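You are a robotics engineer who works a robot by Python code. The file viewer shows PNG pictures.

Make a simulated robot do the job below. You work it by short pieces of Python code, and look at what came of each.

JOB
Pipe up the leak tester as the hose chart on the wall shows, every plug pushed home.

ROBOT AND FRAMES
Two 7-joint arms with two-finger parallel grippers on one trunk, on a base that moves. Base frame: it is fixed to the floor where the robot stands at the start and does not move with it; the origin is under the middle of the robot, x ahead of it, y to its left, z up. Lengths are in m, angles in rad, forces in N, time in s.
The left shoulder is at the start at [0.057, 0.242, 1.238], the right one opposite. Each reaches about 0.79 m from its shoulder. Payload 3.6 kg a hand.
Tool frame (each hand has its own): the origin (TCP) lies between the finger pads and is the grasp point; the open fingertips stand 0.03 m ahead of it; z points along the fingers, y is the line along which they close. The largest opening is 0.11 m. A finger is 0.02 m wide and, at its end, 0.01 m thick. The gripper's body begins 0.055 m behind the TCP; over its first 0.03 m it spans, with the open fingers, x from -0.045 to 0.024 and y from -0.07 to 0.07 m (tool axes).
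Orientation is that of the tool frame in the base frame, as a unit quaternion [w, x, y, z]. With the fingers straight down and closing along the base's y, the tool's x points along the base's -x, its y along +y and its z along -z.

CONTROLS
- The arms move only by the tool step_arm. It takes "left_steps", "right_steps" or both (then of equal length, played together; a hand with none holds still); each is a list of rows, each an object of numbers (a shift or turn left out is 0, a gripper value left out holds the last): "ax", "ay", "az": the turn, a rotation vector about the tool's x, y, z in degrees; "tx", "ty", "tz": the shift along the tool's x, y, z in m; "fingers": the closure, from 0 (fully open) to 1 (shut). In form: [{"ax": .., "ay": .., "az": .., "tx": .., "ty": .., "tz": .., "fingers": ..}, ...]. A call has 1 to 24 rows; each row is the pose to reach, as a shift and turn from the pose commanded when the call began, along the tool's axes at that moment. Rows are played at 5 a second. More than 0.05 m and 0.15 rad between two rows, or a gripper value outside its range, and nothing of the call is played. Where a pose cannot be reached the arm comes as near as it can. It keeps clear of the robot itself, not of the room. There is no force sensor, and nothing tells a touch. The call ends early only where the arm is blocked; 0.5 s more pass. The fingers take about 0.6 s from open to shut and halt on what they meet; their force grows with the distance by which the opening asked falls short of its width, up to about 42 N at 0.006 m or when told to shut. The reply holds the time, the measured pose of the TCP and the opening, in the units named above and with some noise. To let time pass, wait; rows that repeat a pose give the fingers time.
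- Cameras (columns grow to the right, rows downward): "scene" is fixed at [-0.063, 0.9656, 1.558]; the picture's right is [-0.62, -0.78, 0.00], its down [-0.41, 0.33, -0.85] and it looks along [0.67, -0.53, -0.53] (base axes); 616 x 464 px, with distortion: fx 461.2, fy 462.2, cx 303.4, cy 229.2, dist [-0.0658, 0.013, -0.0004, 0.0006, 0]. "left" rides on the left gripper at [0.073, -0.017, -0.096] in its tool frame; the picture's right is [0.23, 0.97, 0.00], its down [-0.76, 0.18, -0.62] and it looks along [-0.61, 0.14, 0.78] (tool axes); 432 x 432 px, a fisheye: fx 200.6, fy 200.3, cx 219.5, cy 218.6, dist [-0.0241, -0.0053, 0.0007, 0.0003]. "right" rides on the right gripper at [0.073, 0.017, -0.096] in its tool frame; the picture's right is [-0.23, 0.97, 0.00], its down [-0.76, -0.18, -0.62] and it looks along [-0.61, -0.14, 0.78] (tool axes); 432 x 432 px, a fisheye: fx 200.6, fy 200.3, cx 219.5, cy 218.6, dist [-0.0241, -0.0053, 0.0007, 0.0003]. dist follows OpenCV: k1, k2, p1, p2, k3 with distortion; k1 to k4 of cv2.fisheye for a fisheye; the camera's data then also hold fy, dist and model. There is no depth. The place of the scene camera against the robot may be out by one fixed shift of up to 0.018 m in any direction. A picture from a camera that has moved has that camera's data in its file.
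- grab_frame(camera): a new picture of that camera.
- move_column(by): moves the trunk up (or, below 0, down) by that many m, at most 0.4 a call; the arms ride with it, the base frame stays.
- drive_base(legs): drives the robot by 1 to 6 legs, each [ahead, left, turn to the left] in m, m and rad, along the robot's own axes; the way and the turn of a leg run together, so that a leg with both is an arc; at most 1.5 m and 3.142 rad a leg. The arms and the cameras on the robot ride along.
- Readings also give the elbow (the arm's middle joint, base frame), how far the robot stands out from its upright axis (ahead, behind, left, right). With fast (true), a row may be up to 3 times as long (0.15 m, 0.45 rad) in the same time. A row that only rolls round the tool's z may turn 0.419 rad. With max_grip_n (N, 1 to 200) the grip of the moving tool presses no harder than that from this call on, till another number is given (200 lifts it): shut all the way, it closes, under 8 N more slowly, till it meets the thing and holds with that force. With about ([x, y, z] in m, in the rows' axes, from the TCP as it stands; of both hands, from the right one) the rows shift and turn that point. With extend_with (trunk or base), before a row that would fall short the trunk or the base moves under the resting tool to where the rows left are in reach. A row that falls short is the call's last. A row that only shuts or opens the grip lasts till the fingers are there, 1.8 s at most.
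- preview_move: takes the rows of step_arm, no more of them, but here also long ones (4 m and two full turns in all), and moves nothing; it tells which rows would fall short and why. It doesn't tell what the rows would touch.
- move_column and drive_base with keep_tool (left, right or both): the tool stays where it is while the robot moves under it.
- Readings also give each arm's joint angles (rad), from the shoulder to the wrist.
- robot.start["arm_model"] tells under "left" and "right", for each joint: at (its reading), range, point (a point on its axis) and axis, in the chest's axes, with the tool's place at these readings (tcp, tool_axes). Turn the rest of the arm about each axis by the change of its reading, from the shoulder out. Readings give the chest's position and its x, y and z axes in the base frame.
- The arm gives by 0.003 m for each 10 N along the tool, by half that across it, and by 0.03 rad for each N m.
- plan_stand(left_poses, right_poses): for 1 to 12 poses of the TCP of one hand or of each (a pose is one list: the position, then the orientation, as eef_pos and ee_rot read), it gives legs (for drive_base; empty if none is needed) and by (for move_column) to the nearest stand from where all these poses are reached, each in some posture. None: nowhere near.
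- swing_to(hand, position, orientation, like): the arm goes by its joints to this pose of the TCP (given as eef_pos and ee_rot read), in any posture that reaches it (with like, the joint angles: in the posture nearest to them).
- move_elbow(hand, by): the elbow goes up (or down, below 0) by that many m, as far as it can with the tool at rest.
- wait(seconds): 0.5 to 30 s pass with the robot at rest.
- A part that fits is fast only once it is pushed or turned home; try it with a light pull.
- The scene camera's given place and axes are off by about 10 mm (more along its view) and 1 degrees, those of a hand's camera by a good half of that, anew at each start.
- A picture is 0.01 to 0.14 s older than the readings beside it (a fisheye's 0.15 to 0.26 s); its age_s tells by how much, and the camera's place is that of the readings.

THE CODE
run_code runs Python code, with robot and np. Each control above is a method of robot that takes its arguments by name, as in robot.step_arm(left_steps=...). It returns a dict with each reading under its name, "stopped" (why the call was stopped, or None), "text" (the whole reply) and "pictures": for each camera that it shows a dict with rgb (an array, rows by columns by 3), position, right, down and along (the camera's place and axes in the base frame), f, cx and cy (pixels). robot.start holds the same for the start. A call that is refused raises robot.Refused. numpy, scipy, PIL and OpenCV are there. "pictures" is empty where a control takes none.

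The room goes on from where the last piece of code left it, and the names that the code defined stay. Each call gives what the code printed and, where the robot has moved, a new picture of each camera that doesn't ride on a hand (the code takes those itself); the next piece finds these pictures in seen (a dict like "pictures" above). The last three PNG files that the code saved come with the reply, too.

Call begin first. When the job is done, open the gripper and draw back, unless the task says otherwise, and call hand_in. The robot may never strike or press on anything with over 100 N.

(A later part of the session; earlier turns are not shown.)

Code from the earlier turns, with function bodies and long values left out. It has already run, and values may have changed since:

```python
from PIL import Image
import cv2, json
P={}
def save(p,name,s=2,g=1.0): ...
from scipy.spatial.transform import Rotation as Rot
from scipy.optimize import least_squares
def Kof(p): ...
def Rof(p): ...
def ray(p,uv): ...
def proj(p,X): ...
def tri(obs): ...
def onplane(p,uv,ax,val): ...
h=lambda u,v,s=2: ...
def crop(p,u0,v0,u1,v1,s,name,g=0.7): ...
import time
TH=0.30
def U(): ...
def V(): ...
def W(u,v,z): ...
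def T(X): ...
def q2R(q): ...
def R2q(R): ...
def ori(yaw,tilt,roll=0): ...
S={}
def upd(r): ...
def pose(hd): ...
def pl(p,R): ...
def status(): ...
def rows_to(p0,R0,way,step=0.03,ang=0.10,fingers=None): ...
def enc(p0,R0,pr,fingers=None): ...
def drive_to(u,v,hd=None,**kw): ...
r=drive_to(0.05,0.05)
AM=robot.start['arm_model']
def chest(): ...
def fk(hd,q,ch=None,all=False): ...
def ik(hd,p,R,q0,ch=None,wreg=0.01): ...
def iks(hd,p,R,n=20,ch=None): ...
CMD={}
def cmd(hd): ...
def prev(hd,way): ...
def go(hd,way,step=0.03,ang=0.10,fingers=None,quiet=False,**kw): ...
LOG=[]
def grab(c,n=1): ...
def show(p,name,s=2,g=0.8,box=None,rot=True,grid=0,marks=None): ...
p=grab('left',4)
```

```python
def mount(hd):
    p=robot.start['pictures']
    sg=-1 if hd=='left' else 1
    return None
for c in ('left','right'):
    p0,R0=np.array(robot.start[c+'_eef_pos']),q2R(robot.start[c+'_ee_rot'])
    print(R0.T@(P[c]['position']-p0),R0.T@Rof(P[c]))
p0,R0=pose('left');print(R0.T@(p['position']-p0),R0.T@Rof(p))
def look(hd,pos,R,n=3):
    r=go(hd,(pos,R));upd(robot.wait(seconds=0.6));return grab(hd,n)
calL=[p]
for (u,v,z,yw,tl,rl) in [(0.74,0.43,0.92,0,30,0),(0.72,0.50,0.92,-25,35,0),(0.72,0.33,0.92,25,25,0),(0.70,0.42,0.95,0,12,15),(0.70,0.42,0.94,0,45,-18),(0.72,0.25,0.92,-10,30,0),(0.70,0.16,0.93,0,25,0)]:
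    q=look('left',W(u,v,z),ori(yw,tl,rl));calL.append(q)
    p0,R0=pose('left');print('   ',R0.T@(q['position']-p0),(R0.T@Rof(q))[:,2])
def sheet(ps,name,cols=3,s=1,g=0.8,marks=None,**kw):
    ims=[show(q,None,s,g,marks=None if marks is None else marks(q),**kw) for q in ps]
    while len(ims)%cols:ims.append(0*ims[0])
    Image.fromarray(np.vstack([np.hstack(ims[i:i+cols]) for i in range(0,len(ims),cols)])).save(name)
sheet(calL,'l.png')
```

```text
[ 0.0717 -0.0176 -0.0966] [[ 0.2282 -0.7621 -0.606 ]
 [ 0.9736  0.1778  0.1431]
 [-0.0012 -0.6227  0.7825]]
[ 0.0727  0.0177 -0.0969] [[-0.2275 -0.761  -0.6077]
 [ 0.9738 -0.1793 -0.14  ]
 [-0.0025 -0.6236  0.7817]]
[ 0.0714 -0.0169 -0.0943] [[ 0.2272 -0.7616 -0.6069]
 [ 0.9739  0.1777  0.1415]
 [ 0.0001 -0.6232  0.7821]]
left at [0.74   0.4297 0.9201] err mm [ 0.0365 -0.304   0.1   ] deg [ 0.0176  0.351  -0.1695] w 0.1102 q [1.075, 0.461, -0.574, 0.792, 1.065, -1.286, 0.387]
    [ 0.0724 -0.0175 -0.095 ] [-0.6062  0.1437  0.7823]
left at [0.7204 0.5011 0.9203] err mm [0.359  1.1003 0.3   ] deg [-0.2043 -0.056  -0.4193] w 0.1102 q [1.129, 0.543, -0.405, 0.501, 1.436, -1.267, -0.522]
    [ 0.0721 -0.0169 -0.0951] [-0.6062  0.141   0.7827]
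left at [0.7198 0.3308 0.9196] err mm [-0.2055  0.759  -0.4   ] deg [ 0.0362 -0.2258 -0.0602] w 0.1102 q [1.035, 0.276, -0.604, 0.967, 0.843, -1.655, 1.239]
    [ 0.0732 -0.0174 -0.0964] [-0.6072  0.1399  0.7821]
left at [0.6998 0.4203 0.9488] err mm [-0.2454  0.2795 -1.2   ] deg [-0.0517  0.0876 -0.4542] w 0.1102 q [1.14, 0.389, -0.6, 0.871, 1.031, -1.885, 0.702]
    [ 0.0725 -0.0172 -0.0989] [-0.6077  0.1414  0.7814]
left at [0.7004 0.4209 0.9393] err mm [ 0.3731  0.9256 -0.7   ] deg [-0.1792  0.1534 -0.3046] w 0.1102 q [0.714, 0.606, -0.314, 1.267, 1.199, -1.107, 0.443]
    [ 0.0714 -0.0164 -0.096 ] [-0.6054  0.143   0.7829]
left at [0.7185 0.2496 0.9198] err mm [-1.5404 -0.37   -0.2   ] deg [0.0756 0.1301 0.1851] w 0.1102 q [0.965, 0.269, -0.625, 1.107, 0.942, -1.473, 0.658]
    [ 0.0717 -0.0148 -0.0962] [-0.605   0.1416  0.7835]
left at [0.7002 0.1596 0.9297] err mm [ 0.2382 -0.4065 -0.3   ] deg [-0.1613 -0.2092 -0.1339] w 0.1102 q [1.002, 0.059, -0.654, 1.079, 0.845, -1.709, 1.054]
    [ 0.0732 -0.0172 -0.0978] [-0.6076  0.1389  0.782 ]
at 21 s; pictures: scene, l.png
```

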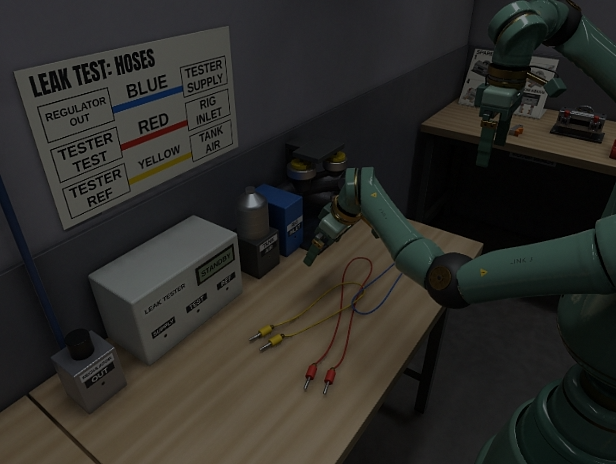

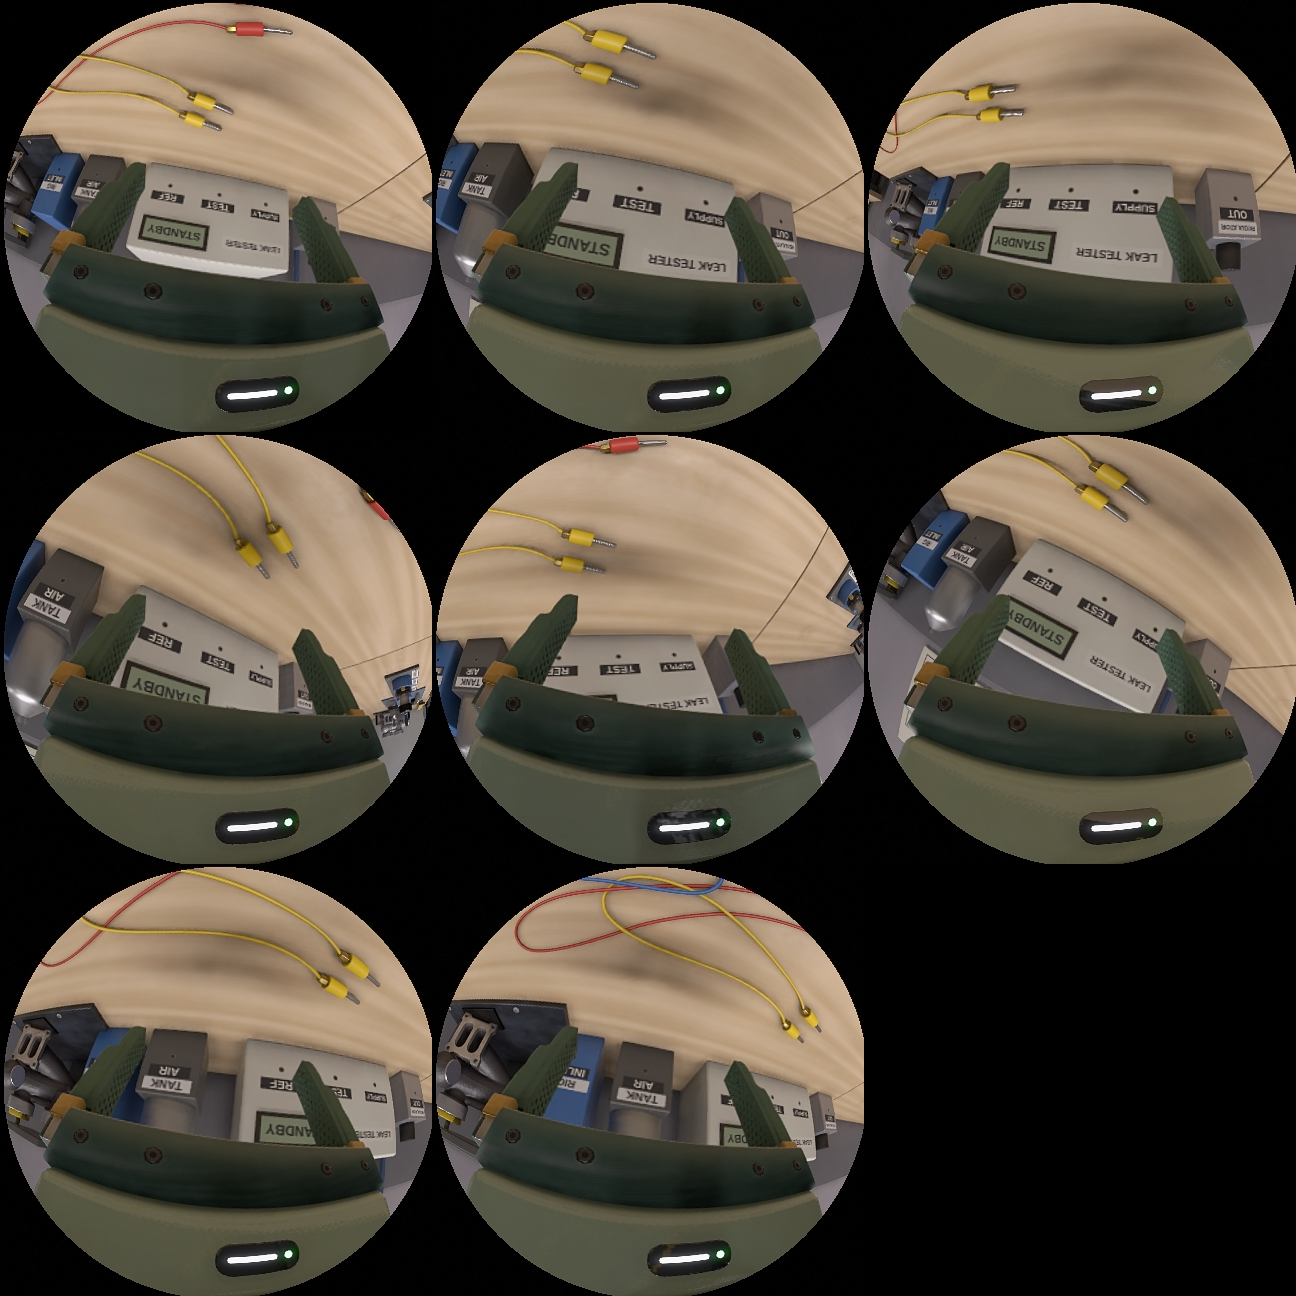

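```python
from scipy import ndimage as ndi
def gray(p): return p['rgb'].astype(float).mean(2)
def dot(p,uv,rs=4,r=4.5):
    g=gray(p);lg=np.log(g+8);d=ndi.gaussian_filter(lg,1.3)-ndi.gaussian_filter(lg,3)
    u,v=int(round(uv[0])),int(round(uv[1]))
    w=d[v-rs:v+rs+1,u-rs:u+rs+1];i,j=np.unravel_index(np.argmin(w),w.shape);c=np.array([u-rs+j,v-rs+i],float)
    yy,xx=np.mgrid[:g.shape[0],:g.shape[1]]
    for it in range(4):
        rr=np.hypot(xx-c[0],yy-c[1]);bg=np.median(g[(rr>r)&(rr<r+1.5)])
        wt=np.clip(bg*0.96-g,0,None)*(rr<=r)
        c=np.array([(wt*xx).sum(),(wt*yy).sum()])/wt.sum()
    return c,wt.max()/bg
ob0=[{'ref':(170,185),'test':(219,194),'sup':(265,204),'reg':(325,218),'tank':(97,173),'rig':(58,169)},
{'test':(207,188),'sup':(275,200),'reg':(348,220),'tank':(57,165),'rig':(18,168)},
{'ref':(154,190),'test':(206,189),'sup':(272,191),'reg':(373,198)},
{'tank':(70,146),'ref':(165,192),'test':(219,216),'sup':(262,236)},
{'ref':(132,225),'test':(186,224),'sup':(242,222)},
{'ref':(188,137),'test':(241,166),'sup':(291,196),'tank':(116,114),'rig':(71,97)},
{'tank':(171,192),'ref':(281,205),'test':(337,214),'sup':(374,221),'reg':(413,228)},
{'tank':(211,203),'ref':(297,220)}]
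OBS=[]
for q,o in zip(calL,ob0):
    for k,uv in o.items():
        c,s=dot(q,uv,2,3.5);OBS.append((q,k,c));print(q['id'],k,c,round(s,2))
for k in ['reg','sup','test','ref','tank','rig']:
    X,res=tri([(q,c) for q,kk,c in OBS if kk==k]);print(k,T(X),res)
```

```text
0 ref [169.8787 185.277 ] 0.83
0 test [219.0569 194.432 ] 0.77
0 sup [265.3784 204.1047] 0.8
0 reg [319.7988 220.4721] 0.05
0 tank [ 96.764  173.9356] 0.38
0 rig [ 58.5987 168.7587] 0.62
1 test [207.675  188.3226] 0.87
1 sup [273.4594 202.2472] 0.82
1 reg [348.5264 220.9876] 0.69
1 tank [ 54.5293 165.2331] 0.39
1 rig [ 20.6885 171.0206] 0.56
2 ref [153.8201 189.8933] 0.84
2 test [206.5051 189.5965] 0.82
2 sup [271.3314 191.2072] 0.85
2 reg [371.1341 198.2886] 0.7
code9:12: RuntimeWarning: invalid value encountered in divide
  c=np.array([(wt*xx).sum(),(wt*yy).sum()])/wt.sum()
numpy/_core/fromnumeric.py:3860: RuntimeWarning: Mean of empty slice.
  return _methods._mean(a, axis=axis, dtype=dtype,
numpy/_core/_methods.py:144: RuntimeWarning: invalid value encountered in scalar divide
  ret = ret.dtype.type(ret / rcount)
3 tank [nan nan] nan
3 ref [164.4876 192.2529] 0.81
3 test [219.9032 216.4085] 0.83
3 sup [261.1806 234.5334] 0.71
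4 ref [nan nan] nan
4 test [185.9899 224.0202] 0.82
4 sup [241.7869 222.363 ] 0.83
5 ref [185.8169 138.1448] 0.81
5 test [240.0251 166.6678] 0.83
5 sup [290.8856 197.3628] 0.84
5 tank [112.9123 118.1036] 0.48
5 rig [ 69.6697 100.4675] 0.71
6 tank [172.2429 191.8082] 0.4
6 ref [281.0049 205.1575] 0.81
6 test [334.94   213.4424] 0.83
6 sup [374.2252 220.4007] 0.85
6 reg [414.6437 228.4758] 0.5
7 tank [212.8937 206.4159] 0.38
7 ref [295.9743 222.1848] 0.25
reg [0.8576 0.6711 0.8375] [array([ 4.1, -1.9]), array([-0.7,  1.5]), array([-3.8,  1. ]), array([-0.9,  0.5])]
sup [0.8647 0.5253 0.8306] [array([0.1, 0. ]), array([0.5, 0.6]), array([-1. , -0.2]), array([0.5, 0.4]), array([ 1.1, -2.3]), array([-0.7,  2. ]), array([-2. , -0.7])]
test [0.8644 0.4289 0.8303] [array([-0.1,  0. ]), array([0.8, 0.6]), array([-1.2,  0. ]), array([0.8, 0.5]), array([ 1.8, -2.4]), array([-0.7,  1.9]), array([-2.7, -0.7])]
ref [nan nan nan] [array([nan, nan]), array([nan, nan]), array([nan, nan]), array([nan, nan]), array([nan, nan]), array([nan, nan]), array([nan, nan])]
tank [nan nan nan] [array([nan, nan]), array([nan, nan]), array([nan, nan]), array([nan, nan]), array([nan, nan]), array([nan, nan])]
rig [0.8573 0.0677 0.8436] [array([-0.4,  4.5]), array([-2.7, -3.9]), array([ 3.4, -0.8])]
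at 21 s; pictures: none, as the robot has not moved
```

```python
OBS=[o for o in OBS if np.isfinite(o[2]).all() and (o[0]['id'],o[1]) not in[(0,'reg'),(7,'ref')]]
CORR={'left':np.zeros(6),'right':np.zeros(6),'scene':np.zeros(6)}
def cor(p,c=None):
    c=CORR[p['cam']] if c is None else c
    R=Rof(p);q=dict(p);q['position']=p['position']+R@c[:3]
    q['right'],q['down'],q['along']=(R@Rot.from_rotvec(c[3:]).as_matrix()).T
    return q
names=['reg','sup','test','ref','tank','rig']
PORT={'reg':W(.86,.67,.83),'sup':W(.865,.525,.83),'test':W(.865,.43,.83),'ref':W(.865,.333,.83),'tank':W(.865,.17,.83),'rig':W(.865,.06,.83)}
def ba(cams,verbose=True):
    def f(x):
        cs={c:x[6*i:6*i+6] for i,c in enumerate(cams)};X=x[6*len(cams):].reshape(-1,3)
        r=[(proj(cor(q,cs.get(q['cam'])),X[names.index(k)])-c)/0.3 for q,k,c in OBS]
        return np.r_[np.concatenate(r),np.concatenate([cs[c]/np.r_[[.006]*3,[.012]*3] for c in cams])]
    x0=np.r_[np.concatenate([CORR[c] for c in cams]),np.concatenate([PORT[k] for k in names])]
    s=least_squares(f,x0,loss='soft_l1',x_scale=0.01)
    sd=np.sqrt(np.diag(np.linalg.inv(s.jac.T@s.jac)))
    for i,c in enumerate(cams):CORR[c]=s.x[6*i:6*i+6];print(c,CORR[c],sd[6*i:6*i+6])
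    for i,k in enumerate(names):PORT[k]=s.x[6*len(cams)+3*i:][:3];print(k,T(PORT[k]),sd[6*len(cams)+3*i:][:3])
    res=s.fun[:2*len(OBS)].reshape(-1,2)*0.3;print('rms',np.sqrt((res**2).mean()))
    if verbose:
        for (q,k,c),r in zip(OBS,res):print(q['id'],k,np.round(r,2),end='; ')
ba(['left'])
```

```text
left [-0.0023 -0.0002  0.0118  0.0009 -0.0072 -0.0012] [0.0012 0.0012 0.0007 0.003  0.0031 0.0014]
reg [0.872  0.6727 0.8293] [0.0014 0.0017 0.0013]
sup [0.8707 0.5192 0.8292] [0.0008 0.0009 0.0009]
test [0.8697 0.4249 0.8292] [0.0008 0.0009 0.0009]
ref [0.8689 0.3308 0.8291] [0.0008 0.0009 0.0009]
tank [0.8742 0.1687 0.8256] [0.0019 0.0011 0.0014]
rig [0.8893 0.0467 0.8349] [0.006  0.0039 0.0024]
rms 1.982582470134936
0 ref [ 0.03 -0.1 ]; 0 test [-0.04 -0.07]; 0 sup [ 0.03 -0.05]; 0 tank [ 0.52 -0.14]; 0 rig [-0.17  6.98]; 1 test [0.01 0.24]; 1 sup [0.06 0.41]; 1 reg [0.04 0.63]; 1 tank [1.37 0.11]; 1 rig [-0.23 -0.68]; 2 ref [-0.08  0.22]; 2 test [-0.15  0.11]; 2 sup [-0.1  -0.01]; 2 reg [-0.04 -0.23]; 3 ref [-0.12  0.29]; 3 test [-0.23  0.34]; 3 sup [-0.16  0.45]; 4 test [ 0.53 -0.42]; 4 sup [ 0.13 -0.27]; 5 ref [ 0.19 -0.28]; 5 test [ 0.13 -0.32]; 5 sup [ 0.08 -0.27]; 5 tank [ -0.53 -12.23]; 5 rig [5.64 0.1 ]; 6 tank [-0.68  0.12]; 6 ref [ 0.02 -0.09]; 6 test [-0.08 -0.09]; 6 sup [-0.11 -0.1 ]; 6 reg [-0.04 -0.06]; 7 tank [0.15 0.11];
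at 21 s; pictures: none, as the robot has not moved
```

```python
def tiles(items,name,r=14,s=7,cols=6,g=0.6):
    ims=[]
    for q,c,marks,lab in items:
        u,v=int(round(c[0])),int(round(c[1]));u=min(max(u,r),q['rgb'].shape[1]-r);v=min(max(v,r),q['rgb'].shape[0]-r)
        im=show(q,None,s,g,box=(u-r,v-r,u+r,v+r),marks=marks);cv2.putText(im,lab,(2,12),0,0.45,(255,255,0),1);ims.append(im)
    while len(ims)%cols:ims.append(0*ims[0])
    Image.fromarray(np.vstack([np.hstack(ims[i:i+cols]) for i in range(0,len(ims),cols)])).save(name)
tiles([(q,c,[c],f"{q['id']} {k}") for q,k,c in OBS],'a.png')
```

```text
at 21 s; pictures: a.png
```

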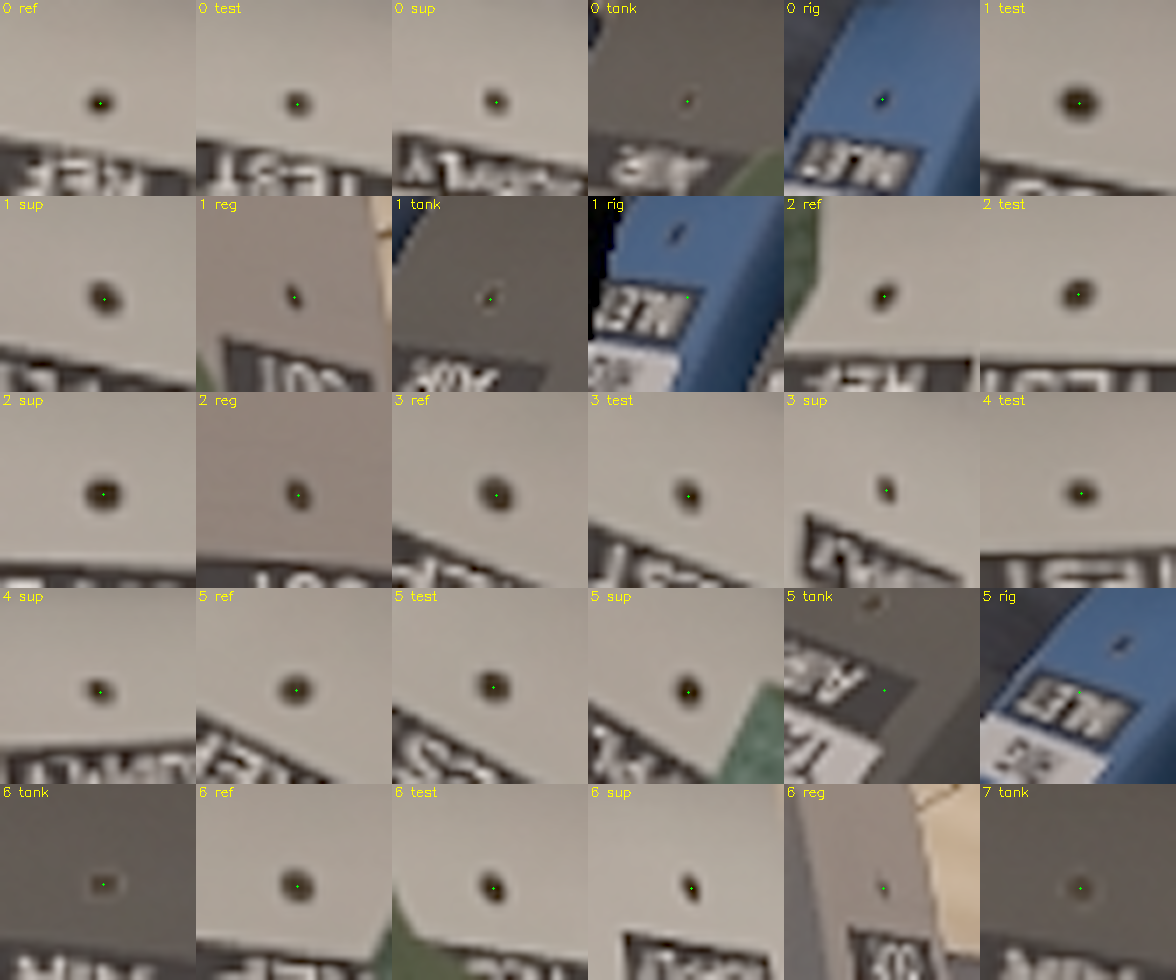

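```python
fix={(1,'rig'):(19,162),(5,'tank'):(111,105.5),(5,'rig'):(75.5,94)}
OBS=[(q,k,dot(q,fix[(q['id'],k)],2,3.0)[0] if (q['id'],k) in fix else c) for q,k,c in OBS]
ba(['left'])
```

```text
left [-0.0021 -0.0001  0.0117  0.0011 -0.0083 -0.0012] [0.001  0.0011 0.0007 0.0026 0.0029 0.0014]
reg [0.8724 0.6729 0.8293] [0.0014 0.0016 0.0012]
sup [0.8709 0.5191 0.8292] [0.0008 0.0008 0.0009]
test [0.8697 0.4248 0.8293] [0.0007 0.0008 0.0009]
ref [0.8688 0.3306 0.8293] [0.0007 0.0009 0.0009]
tank [0.8712 0.1684 0.8274] [0.0013 0.001  0.0011]
rig [0.8671 0.0569 0.8289] [0.0039 0.003  0.0019]
rms 0.272629329345711
0 ref [ 0.07 -0.09]; 0 test [ 0.   -0.07]; 0 sup [ 0.07 -0.04]; 0 tank [-0.17 -0.2 ]; 0 rig [-0.06  0.03]; 1 test [-0.01  0.24]; 1 sup [0.02 0.4 ]; 1 reg [0.01 0.63]; 1 tank [0.24 0.01]; 1 rig [-0.09 -0.05]; 2 ref [-0.07  0.24]; 2 test [-0.14  0.12]; 2 sup [-0.1  -0.01]; 2 reg [-0.03 -0.23]; 3 ref [-0.11  0.26]; 3 test [-0.23  0.32]; 3 sup [-0.16  0.43]; 4 test [ 0.57 -0.42]; 4 sup [ 0.15 -0.24]; 5 ref [ 0.15 -0.28]; 5 test [ 0.11 -0.33]; 5 sup [ 0.07 -0.3 ]; 5 tank [ 0.16 -0.07]; 5 rig [0.14 0.05]; 6 tank [-1.4   0.13]; 6 ref [ 0.01 -0.1 ]; 6 test [-0.08 -0.1 ]; 6 sup [-0.09 -0.11]; 6 reg [-0.02 -0.06]; 7 tank [0.24 0.12];
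at 21 s; pictures: none, as the robot has not moved
```

```python
A=[];B=[];Q=[]
for i in range(10):
    upd(robot.wait(seconds=0.5));q=robot.grab_frame(camera='left')['pictures']['left']
    A.append(np.r_[T(S['left_eef_pos']),S['left_ee_rot']]);B.append(np.r_[T(q['position']),q['along']]);q['cam']='left'
    print(A[-1],B[-1],dot(q,(213,206),2,3.5)[0],S['robot x, y, heading'])
print(np.std(A,0),np.std(B,0))
```

```text
[ 0.7003  0.1594  0.9299  0.216  -0.144   0.965   0.032 ] [ 0.5922  0.1426  0.9871  0.804   0.3905 -0.4485] [212.762 206.48 ] [0.0314, 0.0614, 0.3]
[ 0.7003  0.1594  0.9298  0.216  -0.144   0.965   0.032 ] [ 0.5922  0.1427  0.9871  0.8039  0.3905 -0.4485] [212.7175 206.4565] [0.0314, 0.0614, 0.3]
[ 0.7003  0.1594  0.9298  0.216  -0.144   0.965   0.032 ] [ 0.5922  0.1426  0.9871  0.804   0.3904 -0.4485] [212.7526 206.4592] [0.0314, 0.0614, 0.3]
[ 0.7003  0.1594  0.9299  0.216  -0.144   0.965   0.032 ] [ 0.5922  0.1426  0.9871  0.804   0.3904 -0.4485] [212.7943 206.554 ] [0.0314, 0.0614, 0.3]
[ 0.7003  0.1594  0.9299  0.216  -0.144   0.965   0.032 ] [ 0.5922  0.1426  0.9871  0.804   0.3904 -0.4485] [212.7811 206.4839] [0.0314, 0.0614, 0.3]
[ 0.7003  0.1594  0.9299  0.216  -0.144   0.965   0.032 ] [ 0.5922  0.1426  0.9871  0.804   0.3904 -0.4485] [212.8335 206.51  ] [0.0314, 0.0614, 0.3]
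[ 0.7003  0.1594  0.9298  0.216  -0.144   0.965   0.032 ] [ 0.5922  0.1426  0.9871  0.804   0.3904 -0.4485] [212.7851 206.4928] [0.0314, 0.0614, 0.3]
[ 0.7003  0.1594  0.9298  0.216  -0.144   0.965   0.032 ] [ 0.5922  0.1426  0.9871  0.804   0.3904 -0.4485] [212.7826 206.5221] [0.0314, 0.0614, 0.3]
[ 0.7003  0.1594  0.9299  0.216  -0.144   0.965   0.032 ] [ 0.5922  0.1426  0.9871  0.804   0.3904 -0.4485] [212.7851 206.5106] [0.0314, 0.0614, 0.3]
[ 0.7003  0.1594  0.9299  0.216  -0.144   0.965   0.032 ] [ 0.5922  0.1426  0.9871  0.804   0.3904 -0.4485] [212.8125 206.4626] [0.0314, 0.0614, 0.3]
[0. 0. 0. 0. 0. 0. 0.] [0. 0. 0. 0. 0. 0.]
at 27 s; pictures: scene
```

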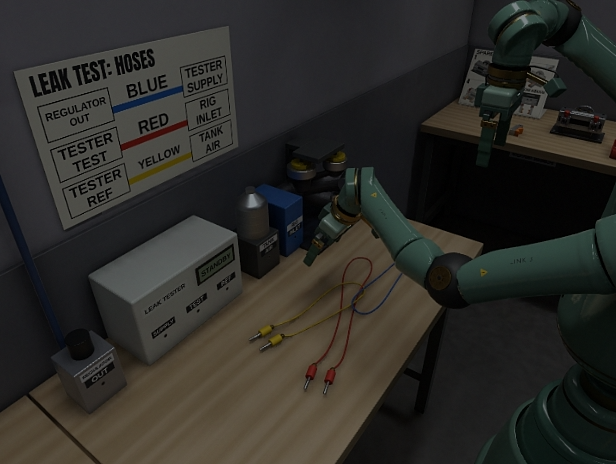

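```python
cm=[(0.64,0.40,0.97,0,30,0),(0.74,0.43,0.92,0,30,0),(0.72,0.50,0.92,-25,35,0),(0.72,0.33,0.92,25,25,0),(0.70,0.42,0.95,0,12,15),(0.70,0.42,0.94,0,45,-18),(0.72,0.25,0.92,-10,30,0),(0.70,0.16,0.93,0,25,0)]
for q,c in zip(calL,cm):
    q['cmd']=(W(*c[:3]),ori(*c[3:]))
    p0,R0=q['cmd'];print(R0.T@(q['position']-p0),np.degrees(Rot.from_matrix(R0.T@Rof(q)).as_rotvec()))
def nomR(sg):
    al=np.array([-0.6065,-sg*0.1415,0.7824]);al/=np.linalg.norm(al);rt=np.array([-sg*0.2272,0.9738,0]);rt-=al*(rt@al);rt/=np.linalg.norm(rt)
    return np.stack([rt,np.cross(al,rt),al],1)
MT={'left':(np.array([0.0725,-0.017,-0.096]),nomR(-1)),'right':(np.array([0.0725,0.017,-0.096]),nomR(1))}
def withpose(q,p0,R0):
    z=dict(q);m=MT[q['cam']];z['position']=p0+R0@m[0];z['right'],z['down'],z['along']=(R0@m[1]).T;return z
O0=list(OBS)
OBS=[(withpose(q,*q['cmd']),k,c) for q,k,c in O0];print('cmd');ba(['left'])
OBS=[(withpose(q,np.array(q['S']['left_eef_pos']),q2R(q['S']['left_ee_rot'])),k,c) for q,k,c in O0];print('\nread');ba(['left'],False)
OBS=O0;ba(['left'],False)
```

```text
[ 0.0716 -0.0149 -0.0957] [-32.3029 -25.7176  74.0922]
[ 0.0723 -0.0172 -0.0953] [-32.4028 -25.7209  73.9232]
[ 0.0718 -0.0153 -0.0954] [-32.1195 -25.8938  73.853 ]
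[ 0.0737 -0.0165 -0.096 ] [-32.4633 -26.1907  73.7662]
[ 0.0729 -0.0169 -0.0978] [-32.2459 -25.9489  73.9837]
[ 0.0711 -0.0151 -0.0963] [-32.1055 -25.695   73.876 ]
[ 0.0732 -0.0151 -0.0967] [-32.4584 -25.7327  73.7115]
[ 0.0735 -0.0176 -0.0974] [-32.4186 -26.2714  73.8417]
cmd
left [-0.006   0.0007  0.0069  0.0016 -0.0033  0.0009] [0.0011 0.0011 0.0008 0.0029 0.0032 0.002 ]
reg [0.8724 0.6765 0.8302] [0.0015 0.0017 0.0013]
sup [0.8701 0.5183 0.8303] [0.0009 0.0009 0.0009]
test [0.8687 0.4224 0.8307] [0.0008 0.0009 0.0009]
ref [0.8679 0.3272 0.8307] [0.0009 0.0009 0.0009]
tank [0.866  0.1673 0.8308] [0.0015 0.001  0.0012]
rig [0.8678 0.0511 0.8301] [0.004  0.0031 0.0021]
rms 0.2999504059588746
0 ref [ 0.41 -0.23]; 0 test [ 0.41 -0.02]; 0 sup [0.5  0.06]; 0 tank [ 0.22 -0.76]; 0 rig [-0.02 -0.23]; 1 test [0.08 0.02]; 1 sup [0.06 0.11]; 1 reg [0.09 0.59]; 1 tank [-0.02 -0.65]; 1 rig [ 0.11 -0.04]; 2 ref [-0.19  0.59]; 2 test [-0.22  0.47]; 2 sup [-0.16  0.17]; 2 reg [-0.06 -0.04]; 3 ref [-0.38  0.11]; 3 test [-0.24  0.37]; 3 sup [-0.12  0.46]; 4 test [ 0.01 -0.19]; 4 sup [ 0.08 -0.18]; 5 ref [ 0.18 -0.11]; 5 test [ 0.12 -0.13]; 5 sup [ 0.03 -0.25]; 5 tank [-0.17 -0.15]; 5 rig [-0.12  0.27]; 6 tank [0.22 0.36]; 6 ref [ 0.07 -0.1 ]; 6 test [-0.1  -0.27]; 6 sup [-0.18 -0.52]; 6 reg [-0.06 -0.5 ]; 7 tank [-0.26  0.83]; 
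read
left [-0.0034 -0.0003  0.0085 -0.0028 -0.0073  0.0003] [0.001  0.0013 0.0008 0.0028 0.0028 0.0013]
reg [0.8729 0.6755 0.8302] [0.0016 0.0018 0.0015]
sup [0.8703 0.519  0.8303] [0.001  0.001  0.0012]
test [0.8686 0.4236 0.8305] [0.001  0.0009 0.0011]
ref [0.868  0.3288 0.8303] [0.001  0.0009 0.0012]
tank [0.8673 0.1676 0.8296] [0.0012 0.0009 0.0012]
rig [0.8653 0.0535 0.8295] [0.0038 0.003  0.002 ]
rms 0.2548669307070065
left [-0.0021 -0.0001  0.0117  0.0011 -0.0083 -0.0012] [0.001  0.0011 0.0007 0.0026 0.0029 0.0014]
reg [0.8724 0.6729 0.8293] [0.0014 0.0016 0.0012]
sup [0.8709 0.5191 0.8292] [0.0008 0.0008 0.0009]
test [0.8697 0.4248 0.8293] [0.0007 0.0008 0.0009]
ref [0.8688 0.3306 0.8293] [0.0007 0.0009 0.0009]
tank [0.8712 0.1684 0.8274] [0.0013 0.001  0.0011]
rig [0.8671 0.0569 0.8289] [0.0039 0.003  0.0019]
rms 0.27262933456316085
at 27 s; pictures: none, as the robot has not moved
```

```python
go('left',[(W(0.62,0.25,1.0),ori(0,25)),(W(0.52,0.50,1.05),ori(0,20))])
for o in iks('right',W(0.68,0.1,0.95),ori(0,30))[:6]:print(o)
prev('right',[(W(0.5,0.05,1.1),ori(0,15)),(W(0.68,0.1,0.95),ori(0,30))])
prev('right',[(W(0.5,0.05,1.1),ori(0,15)),(W(0.68,0.1,0.95),ori(0,30)),(W(0.54,-0.13,0.85),ori(-90,30))])
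status()
```

```text
left at [0.5196 0.501  1.05  ] err mm [-0.4284  1.034   0.    ] deg [-0.0339  0.2041 -0.2599] w 0.1102 q [0.539, 0.84, 0.068, 1.862, 1.831, -2.44, 1.114]
(np.float64(0.2809502736444877), array([ 1.4484, -0.1205, -1.6288,  0.8514,  1.322 , -1.35  ,  1.5208]), array([ 0.4069, -0.122 ,  1.1676]))
(np.float64(0.2808538581124445), array([ 1.4482, -0.1206, -1.6284,  0.8516,  1.3216, -1.3501,  1.5207]), array([ 0.4068, -0.122 ,  1.1675]))
(np.float64(0.2656109063631624), array([ 1.4419, -0.1202, -1.615 ,  0.8522, -2.5967,  1.3568, -2.3885]), array([ 0.4065, -0.1221,  1.166 ]))
(np.float64(0.25076456557158355), array([ 1.5886, -0.1507, -1.9402,  0.8524, -2.2387,  1.183 , -2.2433]), array([ 0.4111, -0.1147,  1.2013]))
(np.float64(0.23503969425436216), array([ 1.2186, -0.1664, -1.1169,  0.8517,  0.9313, -1.5564,  1.3959]), array([ 0.3867, -0.111 ,  1.1158]))
(np.float64(0.2227555086966469), array([ 1.6491, -0.1787, -2.0826,  0.8526, -2.0754,  1.0999, -2.1931]), array([ 0.4108, -0.1079,  1.2159]))
every row is in reach
every row is in reach
left T [0.5196 0.501  1.05  ] z [ 0.3387 -0.0021 -0.9409] x [-0.9409  0.0041 -0.3387] w 0.1102 q [0.539, 0.84, 0.068, 1.862, 1.831, -2.44, 1.114] elb [0.221  0.5266 1.0625]
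right T [0.399  0.0629 1.2221] z [-0.002   0.0003 -1.    ] x [-1.     -0.0053  0.002 ] w 0.1099 q [2.204, 0.211, -1.557, 1.785, -1.66, 1.923, -2.183] elb [ 0.3757 -0.2271  1.3963]
base [0.0481 0.0494] 0.3 chest [0.0887 0.0523 1.2397] [-0.353, 0.41] [0.494, 0.321, 0.546, 0.327] t 30.0
at 30 s; pictures: scene
```

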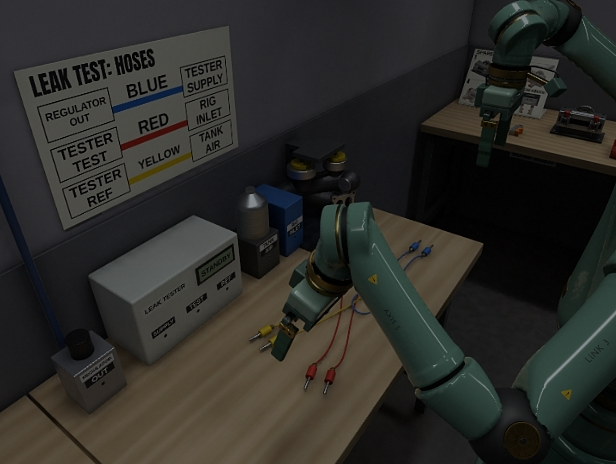

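```python
go('left',(W(0.42,0.45,1.1),ori(0,20)))
drive_to(0.12,0.40);CMD.clear()
go('right',[(W(0.55,0.35,1.1),ori(0,15)),(W(0.64,0.35,0.97),ori(0,30))])
def look(hd,pos,R,n=3):
    r=go(hd,(pos,R));upd(robot.wait(seconds=0.6));q=grab(hd,n);q['cmd']=(pos,R);return q
calR=[]
for (u,v,z,yw,tl,rl) in [(0.64,0.35,0.97,0,30,0),(0.75,0.42,0.90,0,30,0),(0.73,0.45,0.91,-20,35,0),(0.74,0.35,0.91,28,25,0),(0.71,0.38,0.95,0,12,-15),(0.72,0.40,0.92,0,45,18),(0.75,0.26,0.90,10,30,0),(0.75,0.15,0.90,0,30,0),(0.73,0.06,0.91,0,25,0)]:
    calR.append(look('right',W(u,v,z),ori(yw,tl,rl)))
sheet(calR,'r.png',marks=lambda q:proj(q,[PORT[k] for k in names]));status()
```

```text
left at [0.4208 0.4497 1.099 ] err mm [ 0.7992 -0.2681 -1.    ] deg [ 0.058   0.1902 -0.1285] w 0.1102 q [0.232, 1.164, 0.264, 2.311, 2.164, -2.353, 1.47]
right at [0.6383 0.3486 0.9713] err mm [-1.6626 -1.3706  1.3   ] deg [ 0.1531 -0.0353  0.0018] w 0.1099 q [1.777, 0.307, -2.026, 1.787, -2.52, 1.347, -1.813]
right at [0.6385 0.3487 0.9714] err mm [-1.5375 -1.3046  1.4   ] deg [ 0.1531 -0.0353  0.0018] w 0.1099 q [1.777, 0.307, -2.026, 1.787, -2.52, 1.347, -1.813]
right at [0.7484 0.4194 0.8999] err mm [-1.6417 -0.6242 -0.1   ] deg [ 0.127   0.3345 -0.1402] w 0.1099 q [1.489, -0.079, -1.948, 0.881, -2.316, 1.101, -2.187]
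right at [0.7302 0.4491 0.9106] err mm [ 0.221  -0.9384  0.6   ] deg [ 0.0155  0.0864 -0.1957] w 0.1099 q [1.489, -0.283, -2.032, 0.738, -2.429, 1.339, -1.859]
right at [0.7395 0.3484 0.9103] err mm [-0.5046 -1.5739  0.3   ] deg [ 0.2104 -0.0085  0.0461] w 0.1099 q [1.562, 0.241, -1.929, 1.164, -2.021, 0.923, -2.789]
right at [0.7097 0.3786 0.9505] err mm [-0.3238 -1.4147  0.5   ] deg [ 0.0834 -0.2812 -0.1671] w 0.1099 q [1.693, -0.122, -2.093, 0.89, -1.993, 1.525, -2.557]
right at [0.719  0.3997 0.9206] err mm [-0.9769 -0.3354  0.6   ] deg [ 0.053  -0.1104 -0.0111] w 0.1099 q [1.623, 0.164, -2.147, 1.445, -2.866, 0.911, -1.23]
right at [0.7492 0.2591 0.9017] err mm [-0.7795 -0.9392  1.7   ] deg [ 0.141  -0.3044 -0.0725] w 0.1099 q [1.682, 0.361, -2.201, 1.309, -2.154, 0.74, -2.199]
right at [0.7489 0.1476 0.9005] err mm [-1.138  -2.4121  0.5   ] deg [-0.0621  0.2212  0.0615] w 0.1099 q [1.682, 0.585, -2.187, 1.361, -2.192, 0.761, -2.203]
right at [0.7275 0.0584 0.912 ] err mm [-2.5416 -1.5689  2.    ] deg [ 0.2197 -0.2669 -0.2816] w 0.1099 q [1.737, 0.775, -2.211, 1.374, -1.948, 0.749, -2.543]
left T [0.4924 0.7998 1.0994] z [ 0.3389  0.0002 -0.9408] x [-0.9408  0.0025 -0.3389] w 0.1102 q [0.234, 1.166, 0.264, 2.311, 2.166, -2.351, 1.471] elb [0.2219 0.9351 1.1264]
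right T [0.7278 0.0599 0.9104] z [ 0.4266 -0.0005 -0.9045] x [-0.9044  0.0056 -0.4266] w 0.1099 q [1.735, 0.771, -2.211, 1.37, -1.948, 0.75, -2.541] elb [ 0.4218 -0.0393  1.2368]
base [0.1238 0.4008] 0.301 chest [0.1592 0.4007 1.2394] [-0.354, 0.409] [0.627, 0.3, 0.609, 0.518] t 56.7
at 57 s; pictures: scene, r.png
```

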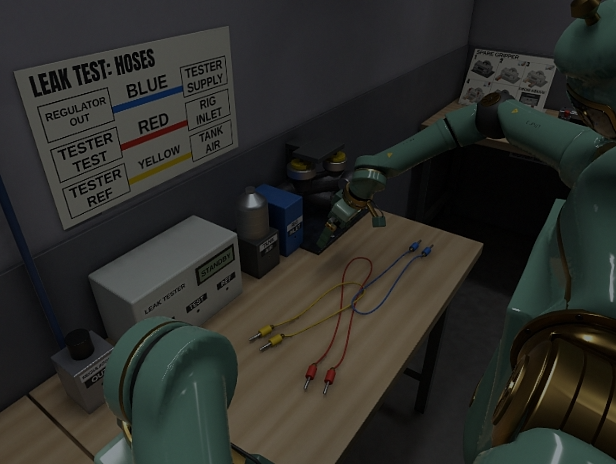

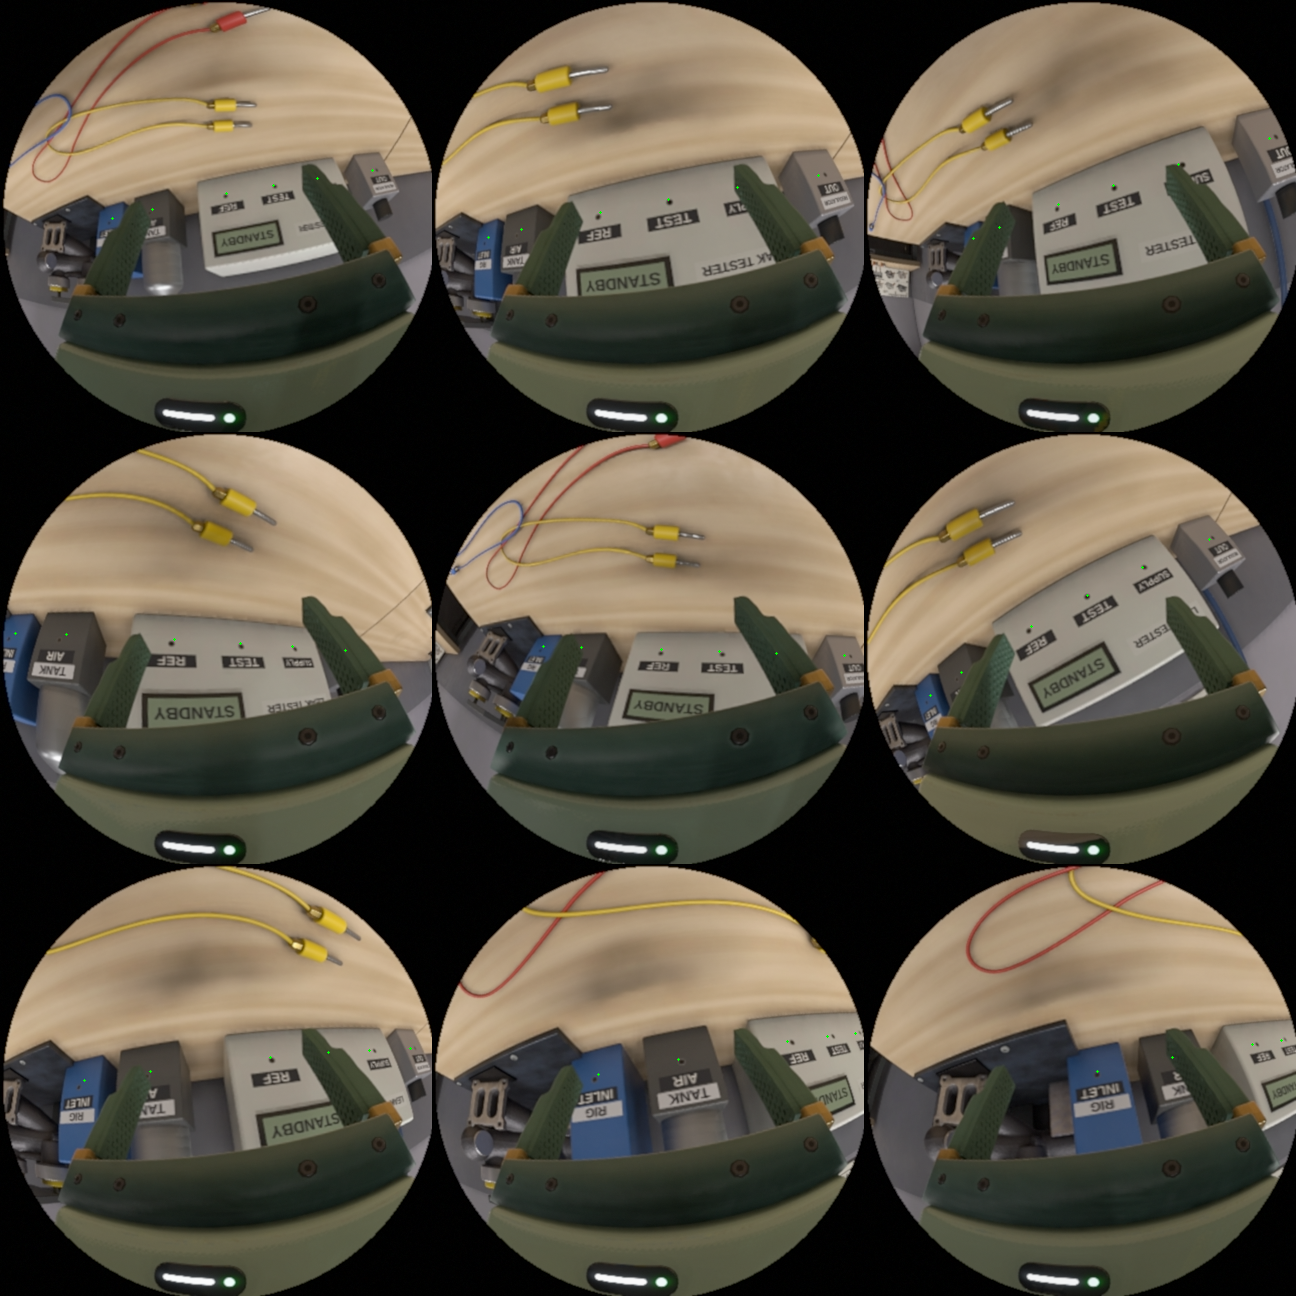

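```python
vis=[['ref','test','reg'],['ref','test','reg','tank','rig'],['ref','test','reg'],['ref','test','sup','tank'],['ref','test','reg'],['ref','test','sup','reg'],['ref','sup','rig'],['rig','tank','ref','test'],['rig','ref']]
def avgpose(q):
    c=q['cam'];m=MT[c]
    R1=Rof(q)@m[1].T;p1=q['position']-R1@m[0]
    p2,R2=np.array(q['S'][c+'_eef_pos']),q2R(q['S'][c+'_ee_rot'])
    return (p1+p2)/2,Rot.from_matrix([R1,R2]).mean().as_matrix()
def av(q): return withpose(q,*avgpose(q))
OBS=[(av(q),k,c) for q,k,c in O0]
new=[]
for q,ks in zip(calR,vis):
    qa=av(q)
    for k in ks:
        if k in('ref','test','sup'):
            c,s=dot(qa,proj(qa,PORT[k]),4,4.5);new.append((qa,k,c))
OBS+=new;ba(['left','right'],False)
new2=[]
for q,ks in zip(calR,vis):
    qa=av(q)
    for k in ks:
        if k not in('ref','test','sup'):
            c,s=dot(qa,proj(cor(qa),PORT[k]),2,3.5);new2.append((qa,k,c))
tiles([(q,c,[c],f"{q['id']} {k}") for q,k,c in new+new2],'a.png')
```

```text
left [-0.0032  0.0007  0.0099 -0.0014 -0.0068 -0.0011] [0.0009 0.0009 0.0006 0.0025 0.0025 0.0012]
right [-0.0006 -0.0018  0.0136  0.0077  0.0006  0.012 ] [0.001  0.001  0.0007 0.0032 0.003  0.0013]
reg [0.8724 0.674  0.8307] [0.0013 0.0017 0.0012]
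sup [0.8706 0.5192 0.8307] [0.0006 0.0006 0.0007]
test [0.8698 0.4244 0.8308] [0.0005 0.0005 0.0006]
ref [0.8693 0.3295 0.8307] [0.0005 0.0005 0.0006]
tank [0.8698 0.1681 0.8295] [0.0012 0.0007 0.0008]
rig [0.8669 0.0553 0.8304] [0.0038 0.0028 0.0017]
rms 0.22214763778851818
at 57 s; pictures: a.png
```

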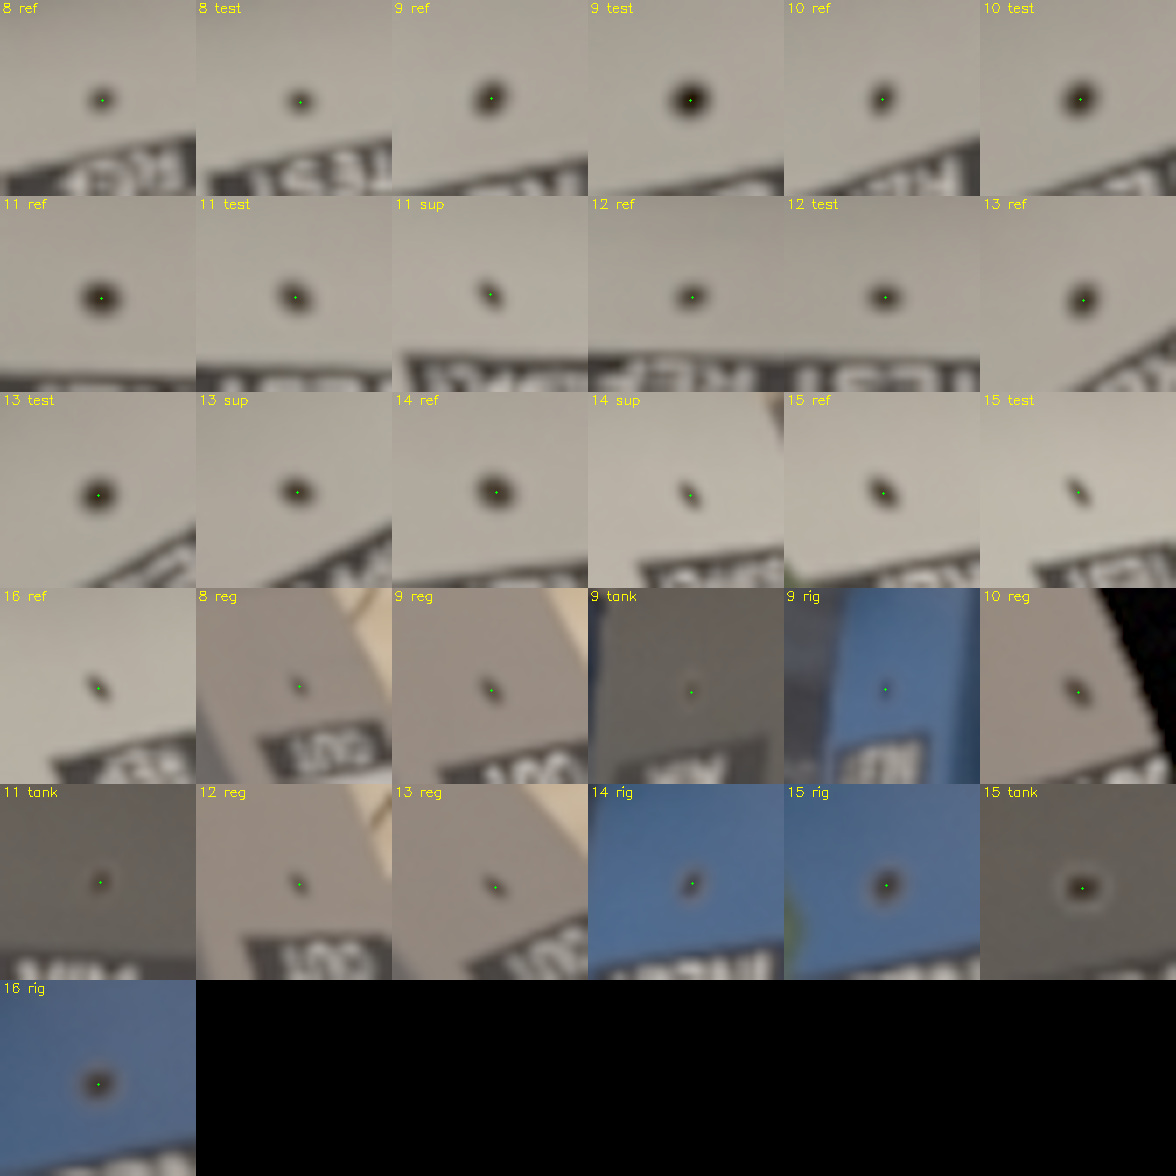

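```python
OBS+=new2
def ba2():
    cams=['left','right'];ids=sorted({q['id'] for q,k,c in OBS});qs={q['id']:q for q,k,c in OBS}
    def f(x):
        cs={c:x[6*i:6*i+6] for i,c in enumerate(cams)};X=x[12:30].reshape(-1,3);D=x[30:].reshape(-1,6)
        cq={i:cor(cor(qs[i],D[j]),cs[qs[i]['cam']]) for j,i in enumerate(ids)}
        r=[(proj(cq[q['id']],X[names.index(k)])-c)/(0.08 if k in('sup','test','ref') else 0.15) for q,k,c in OBS]
        return np.r_[np.concatenate(r),np.concatenate([cs[c]/np.r_[.004,.004,.01,[.012]*3] for c in cams]),(D/np.r_[[.0005]*3,[.0012]*3]).ravel()]
    x0=np.r_[CORR['left'],CORR['right'],np.concatenate([PORT[k] for k in names]),np.zeros(6*len(ids))]
    s=least_squares(f,x0,loss='soft_l1',f_scale=2,x_scale=0.003,max_nfev=25)
    sd=np.sqrt(np.diag(np.linalg.inv(s.jac.T@s.jac)))
    for i,c in enumerate(cams):CORR[c]=s.x[6*i:6*i+6];print(c,CORR[c],sd[6*i:6*i+6])
    for i,k in enumerate(names):PORT[k]=s.x[12+3*i:][:3];print(k,T(PORT[k]),sd[12+3*i:][:3])
    print(np.sqrt((s.fun[:2*len(OBS)]**2).mean()),s.x[30:].reshape(-1,6).std(0))
ba2()
def toolcam(hd):
    q=dict(P[hd]);q['cam']=hd;return cor(withpose(q,np.zeros(3),np.eye(3)))
for hd,q,nm in(('left',calL[1],'l.png'),('right',calR[1],'r.png')):
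    tc=toolcam(hd);print(tc['position'])
    m=[proj(tc,[x,y,z]) for x in(-.01,.01) for y in(-.055,.055) for z in(0.03,0,-0.03)]
    show(q,nm,4,0.6,box=(80,130,360,290),marks=m)
```

```text
left [-0.0025 -0.0005  0.0088 -0.0043 -0.0068 -0.0014] [0.0008 0.0009 0.0008 0.0021 0.0018 0.0015]
right [-0.0002 -0.0031  0.0132  0.0057 -0.0007  0.0137] [0.0007 0.0009 0.0008 0.002  0.0017 0.0014]
reg [0.8721 0.6751 0.8302] [0.001  0.0012 0.001 ]
sup [0.8708 0.52   0.8301] [0.0008 0.0007 0.0009]
test [0.8697 0.4248 0.8301] [0.0007 0.0007 0.0008]
ref [0.869  0.3297 0.8301] [0.0006 0.0007 0.0008]
tank [0.8678 0.1693 0.83  ] [0.0009 0.0008 0.0009]
rig [0.8664 0.055  0.8298] [0.0012 0.0008 0.001 ]
0.2981702610539702 [0.0003 0.0002 0.0003 0.0003 0.0005 0.0005]
[ 0.0669 -0.0182 -0.0888]
[ 0.0669  0.0155 -0.0838]
at 57 s; pictures: l.png, r.png
```

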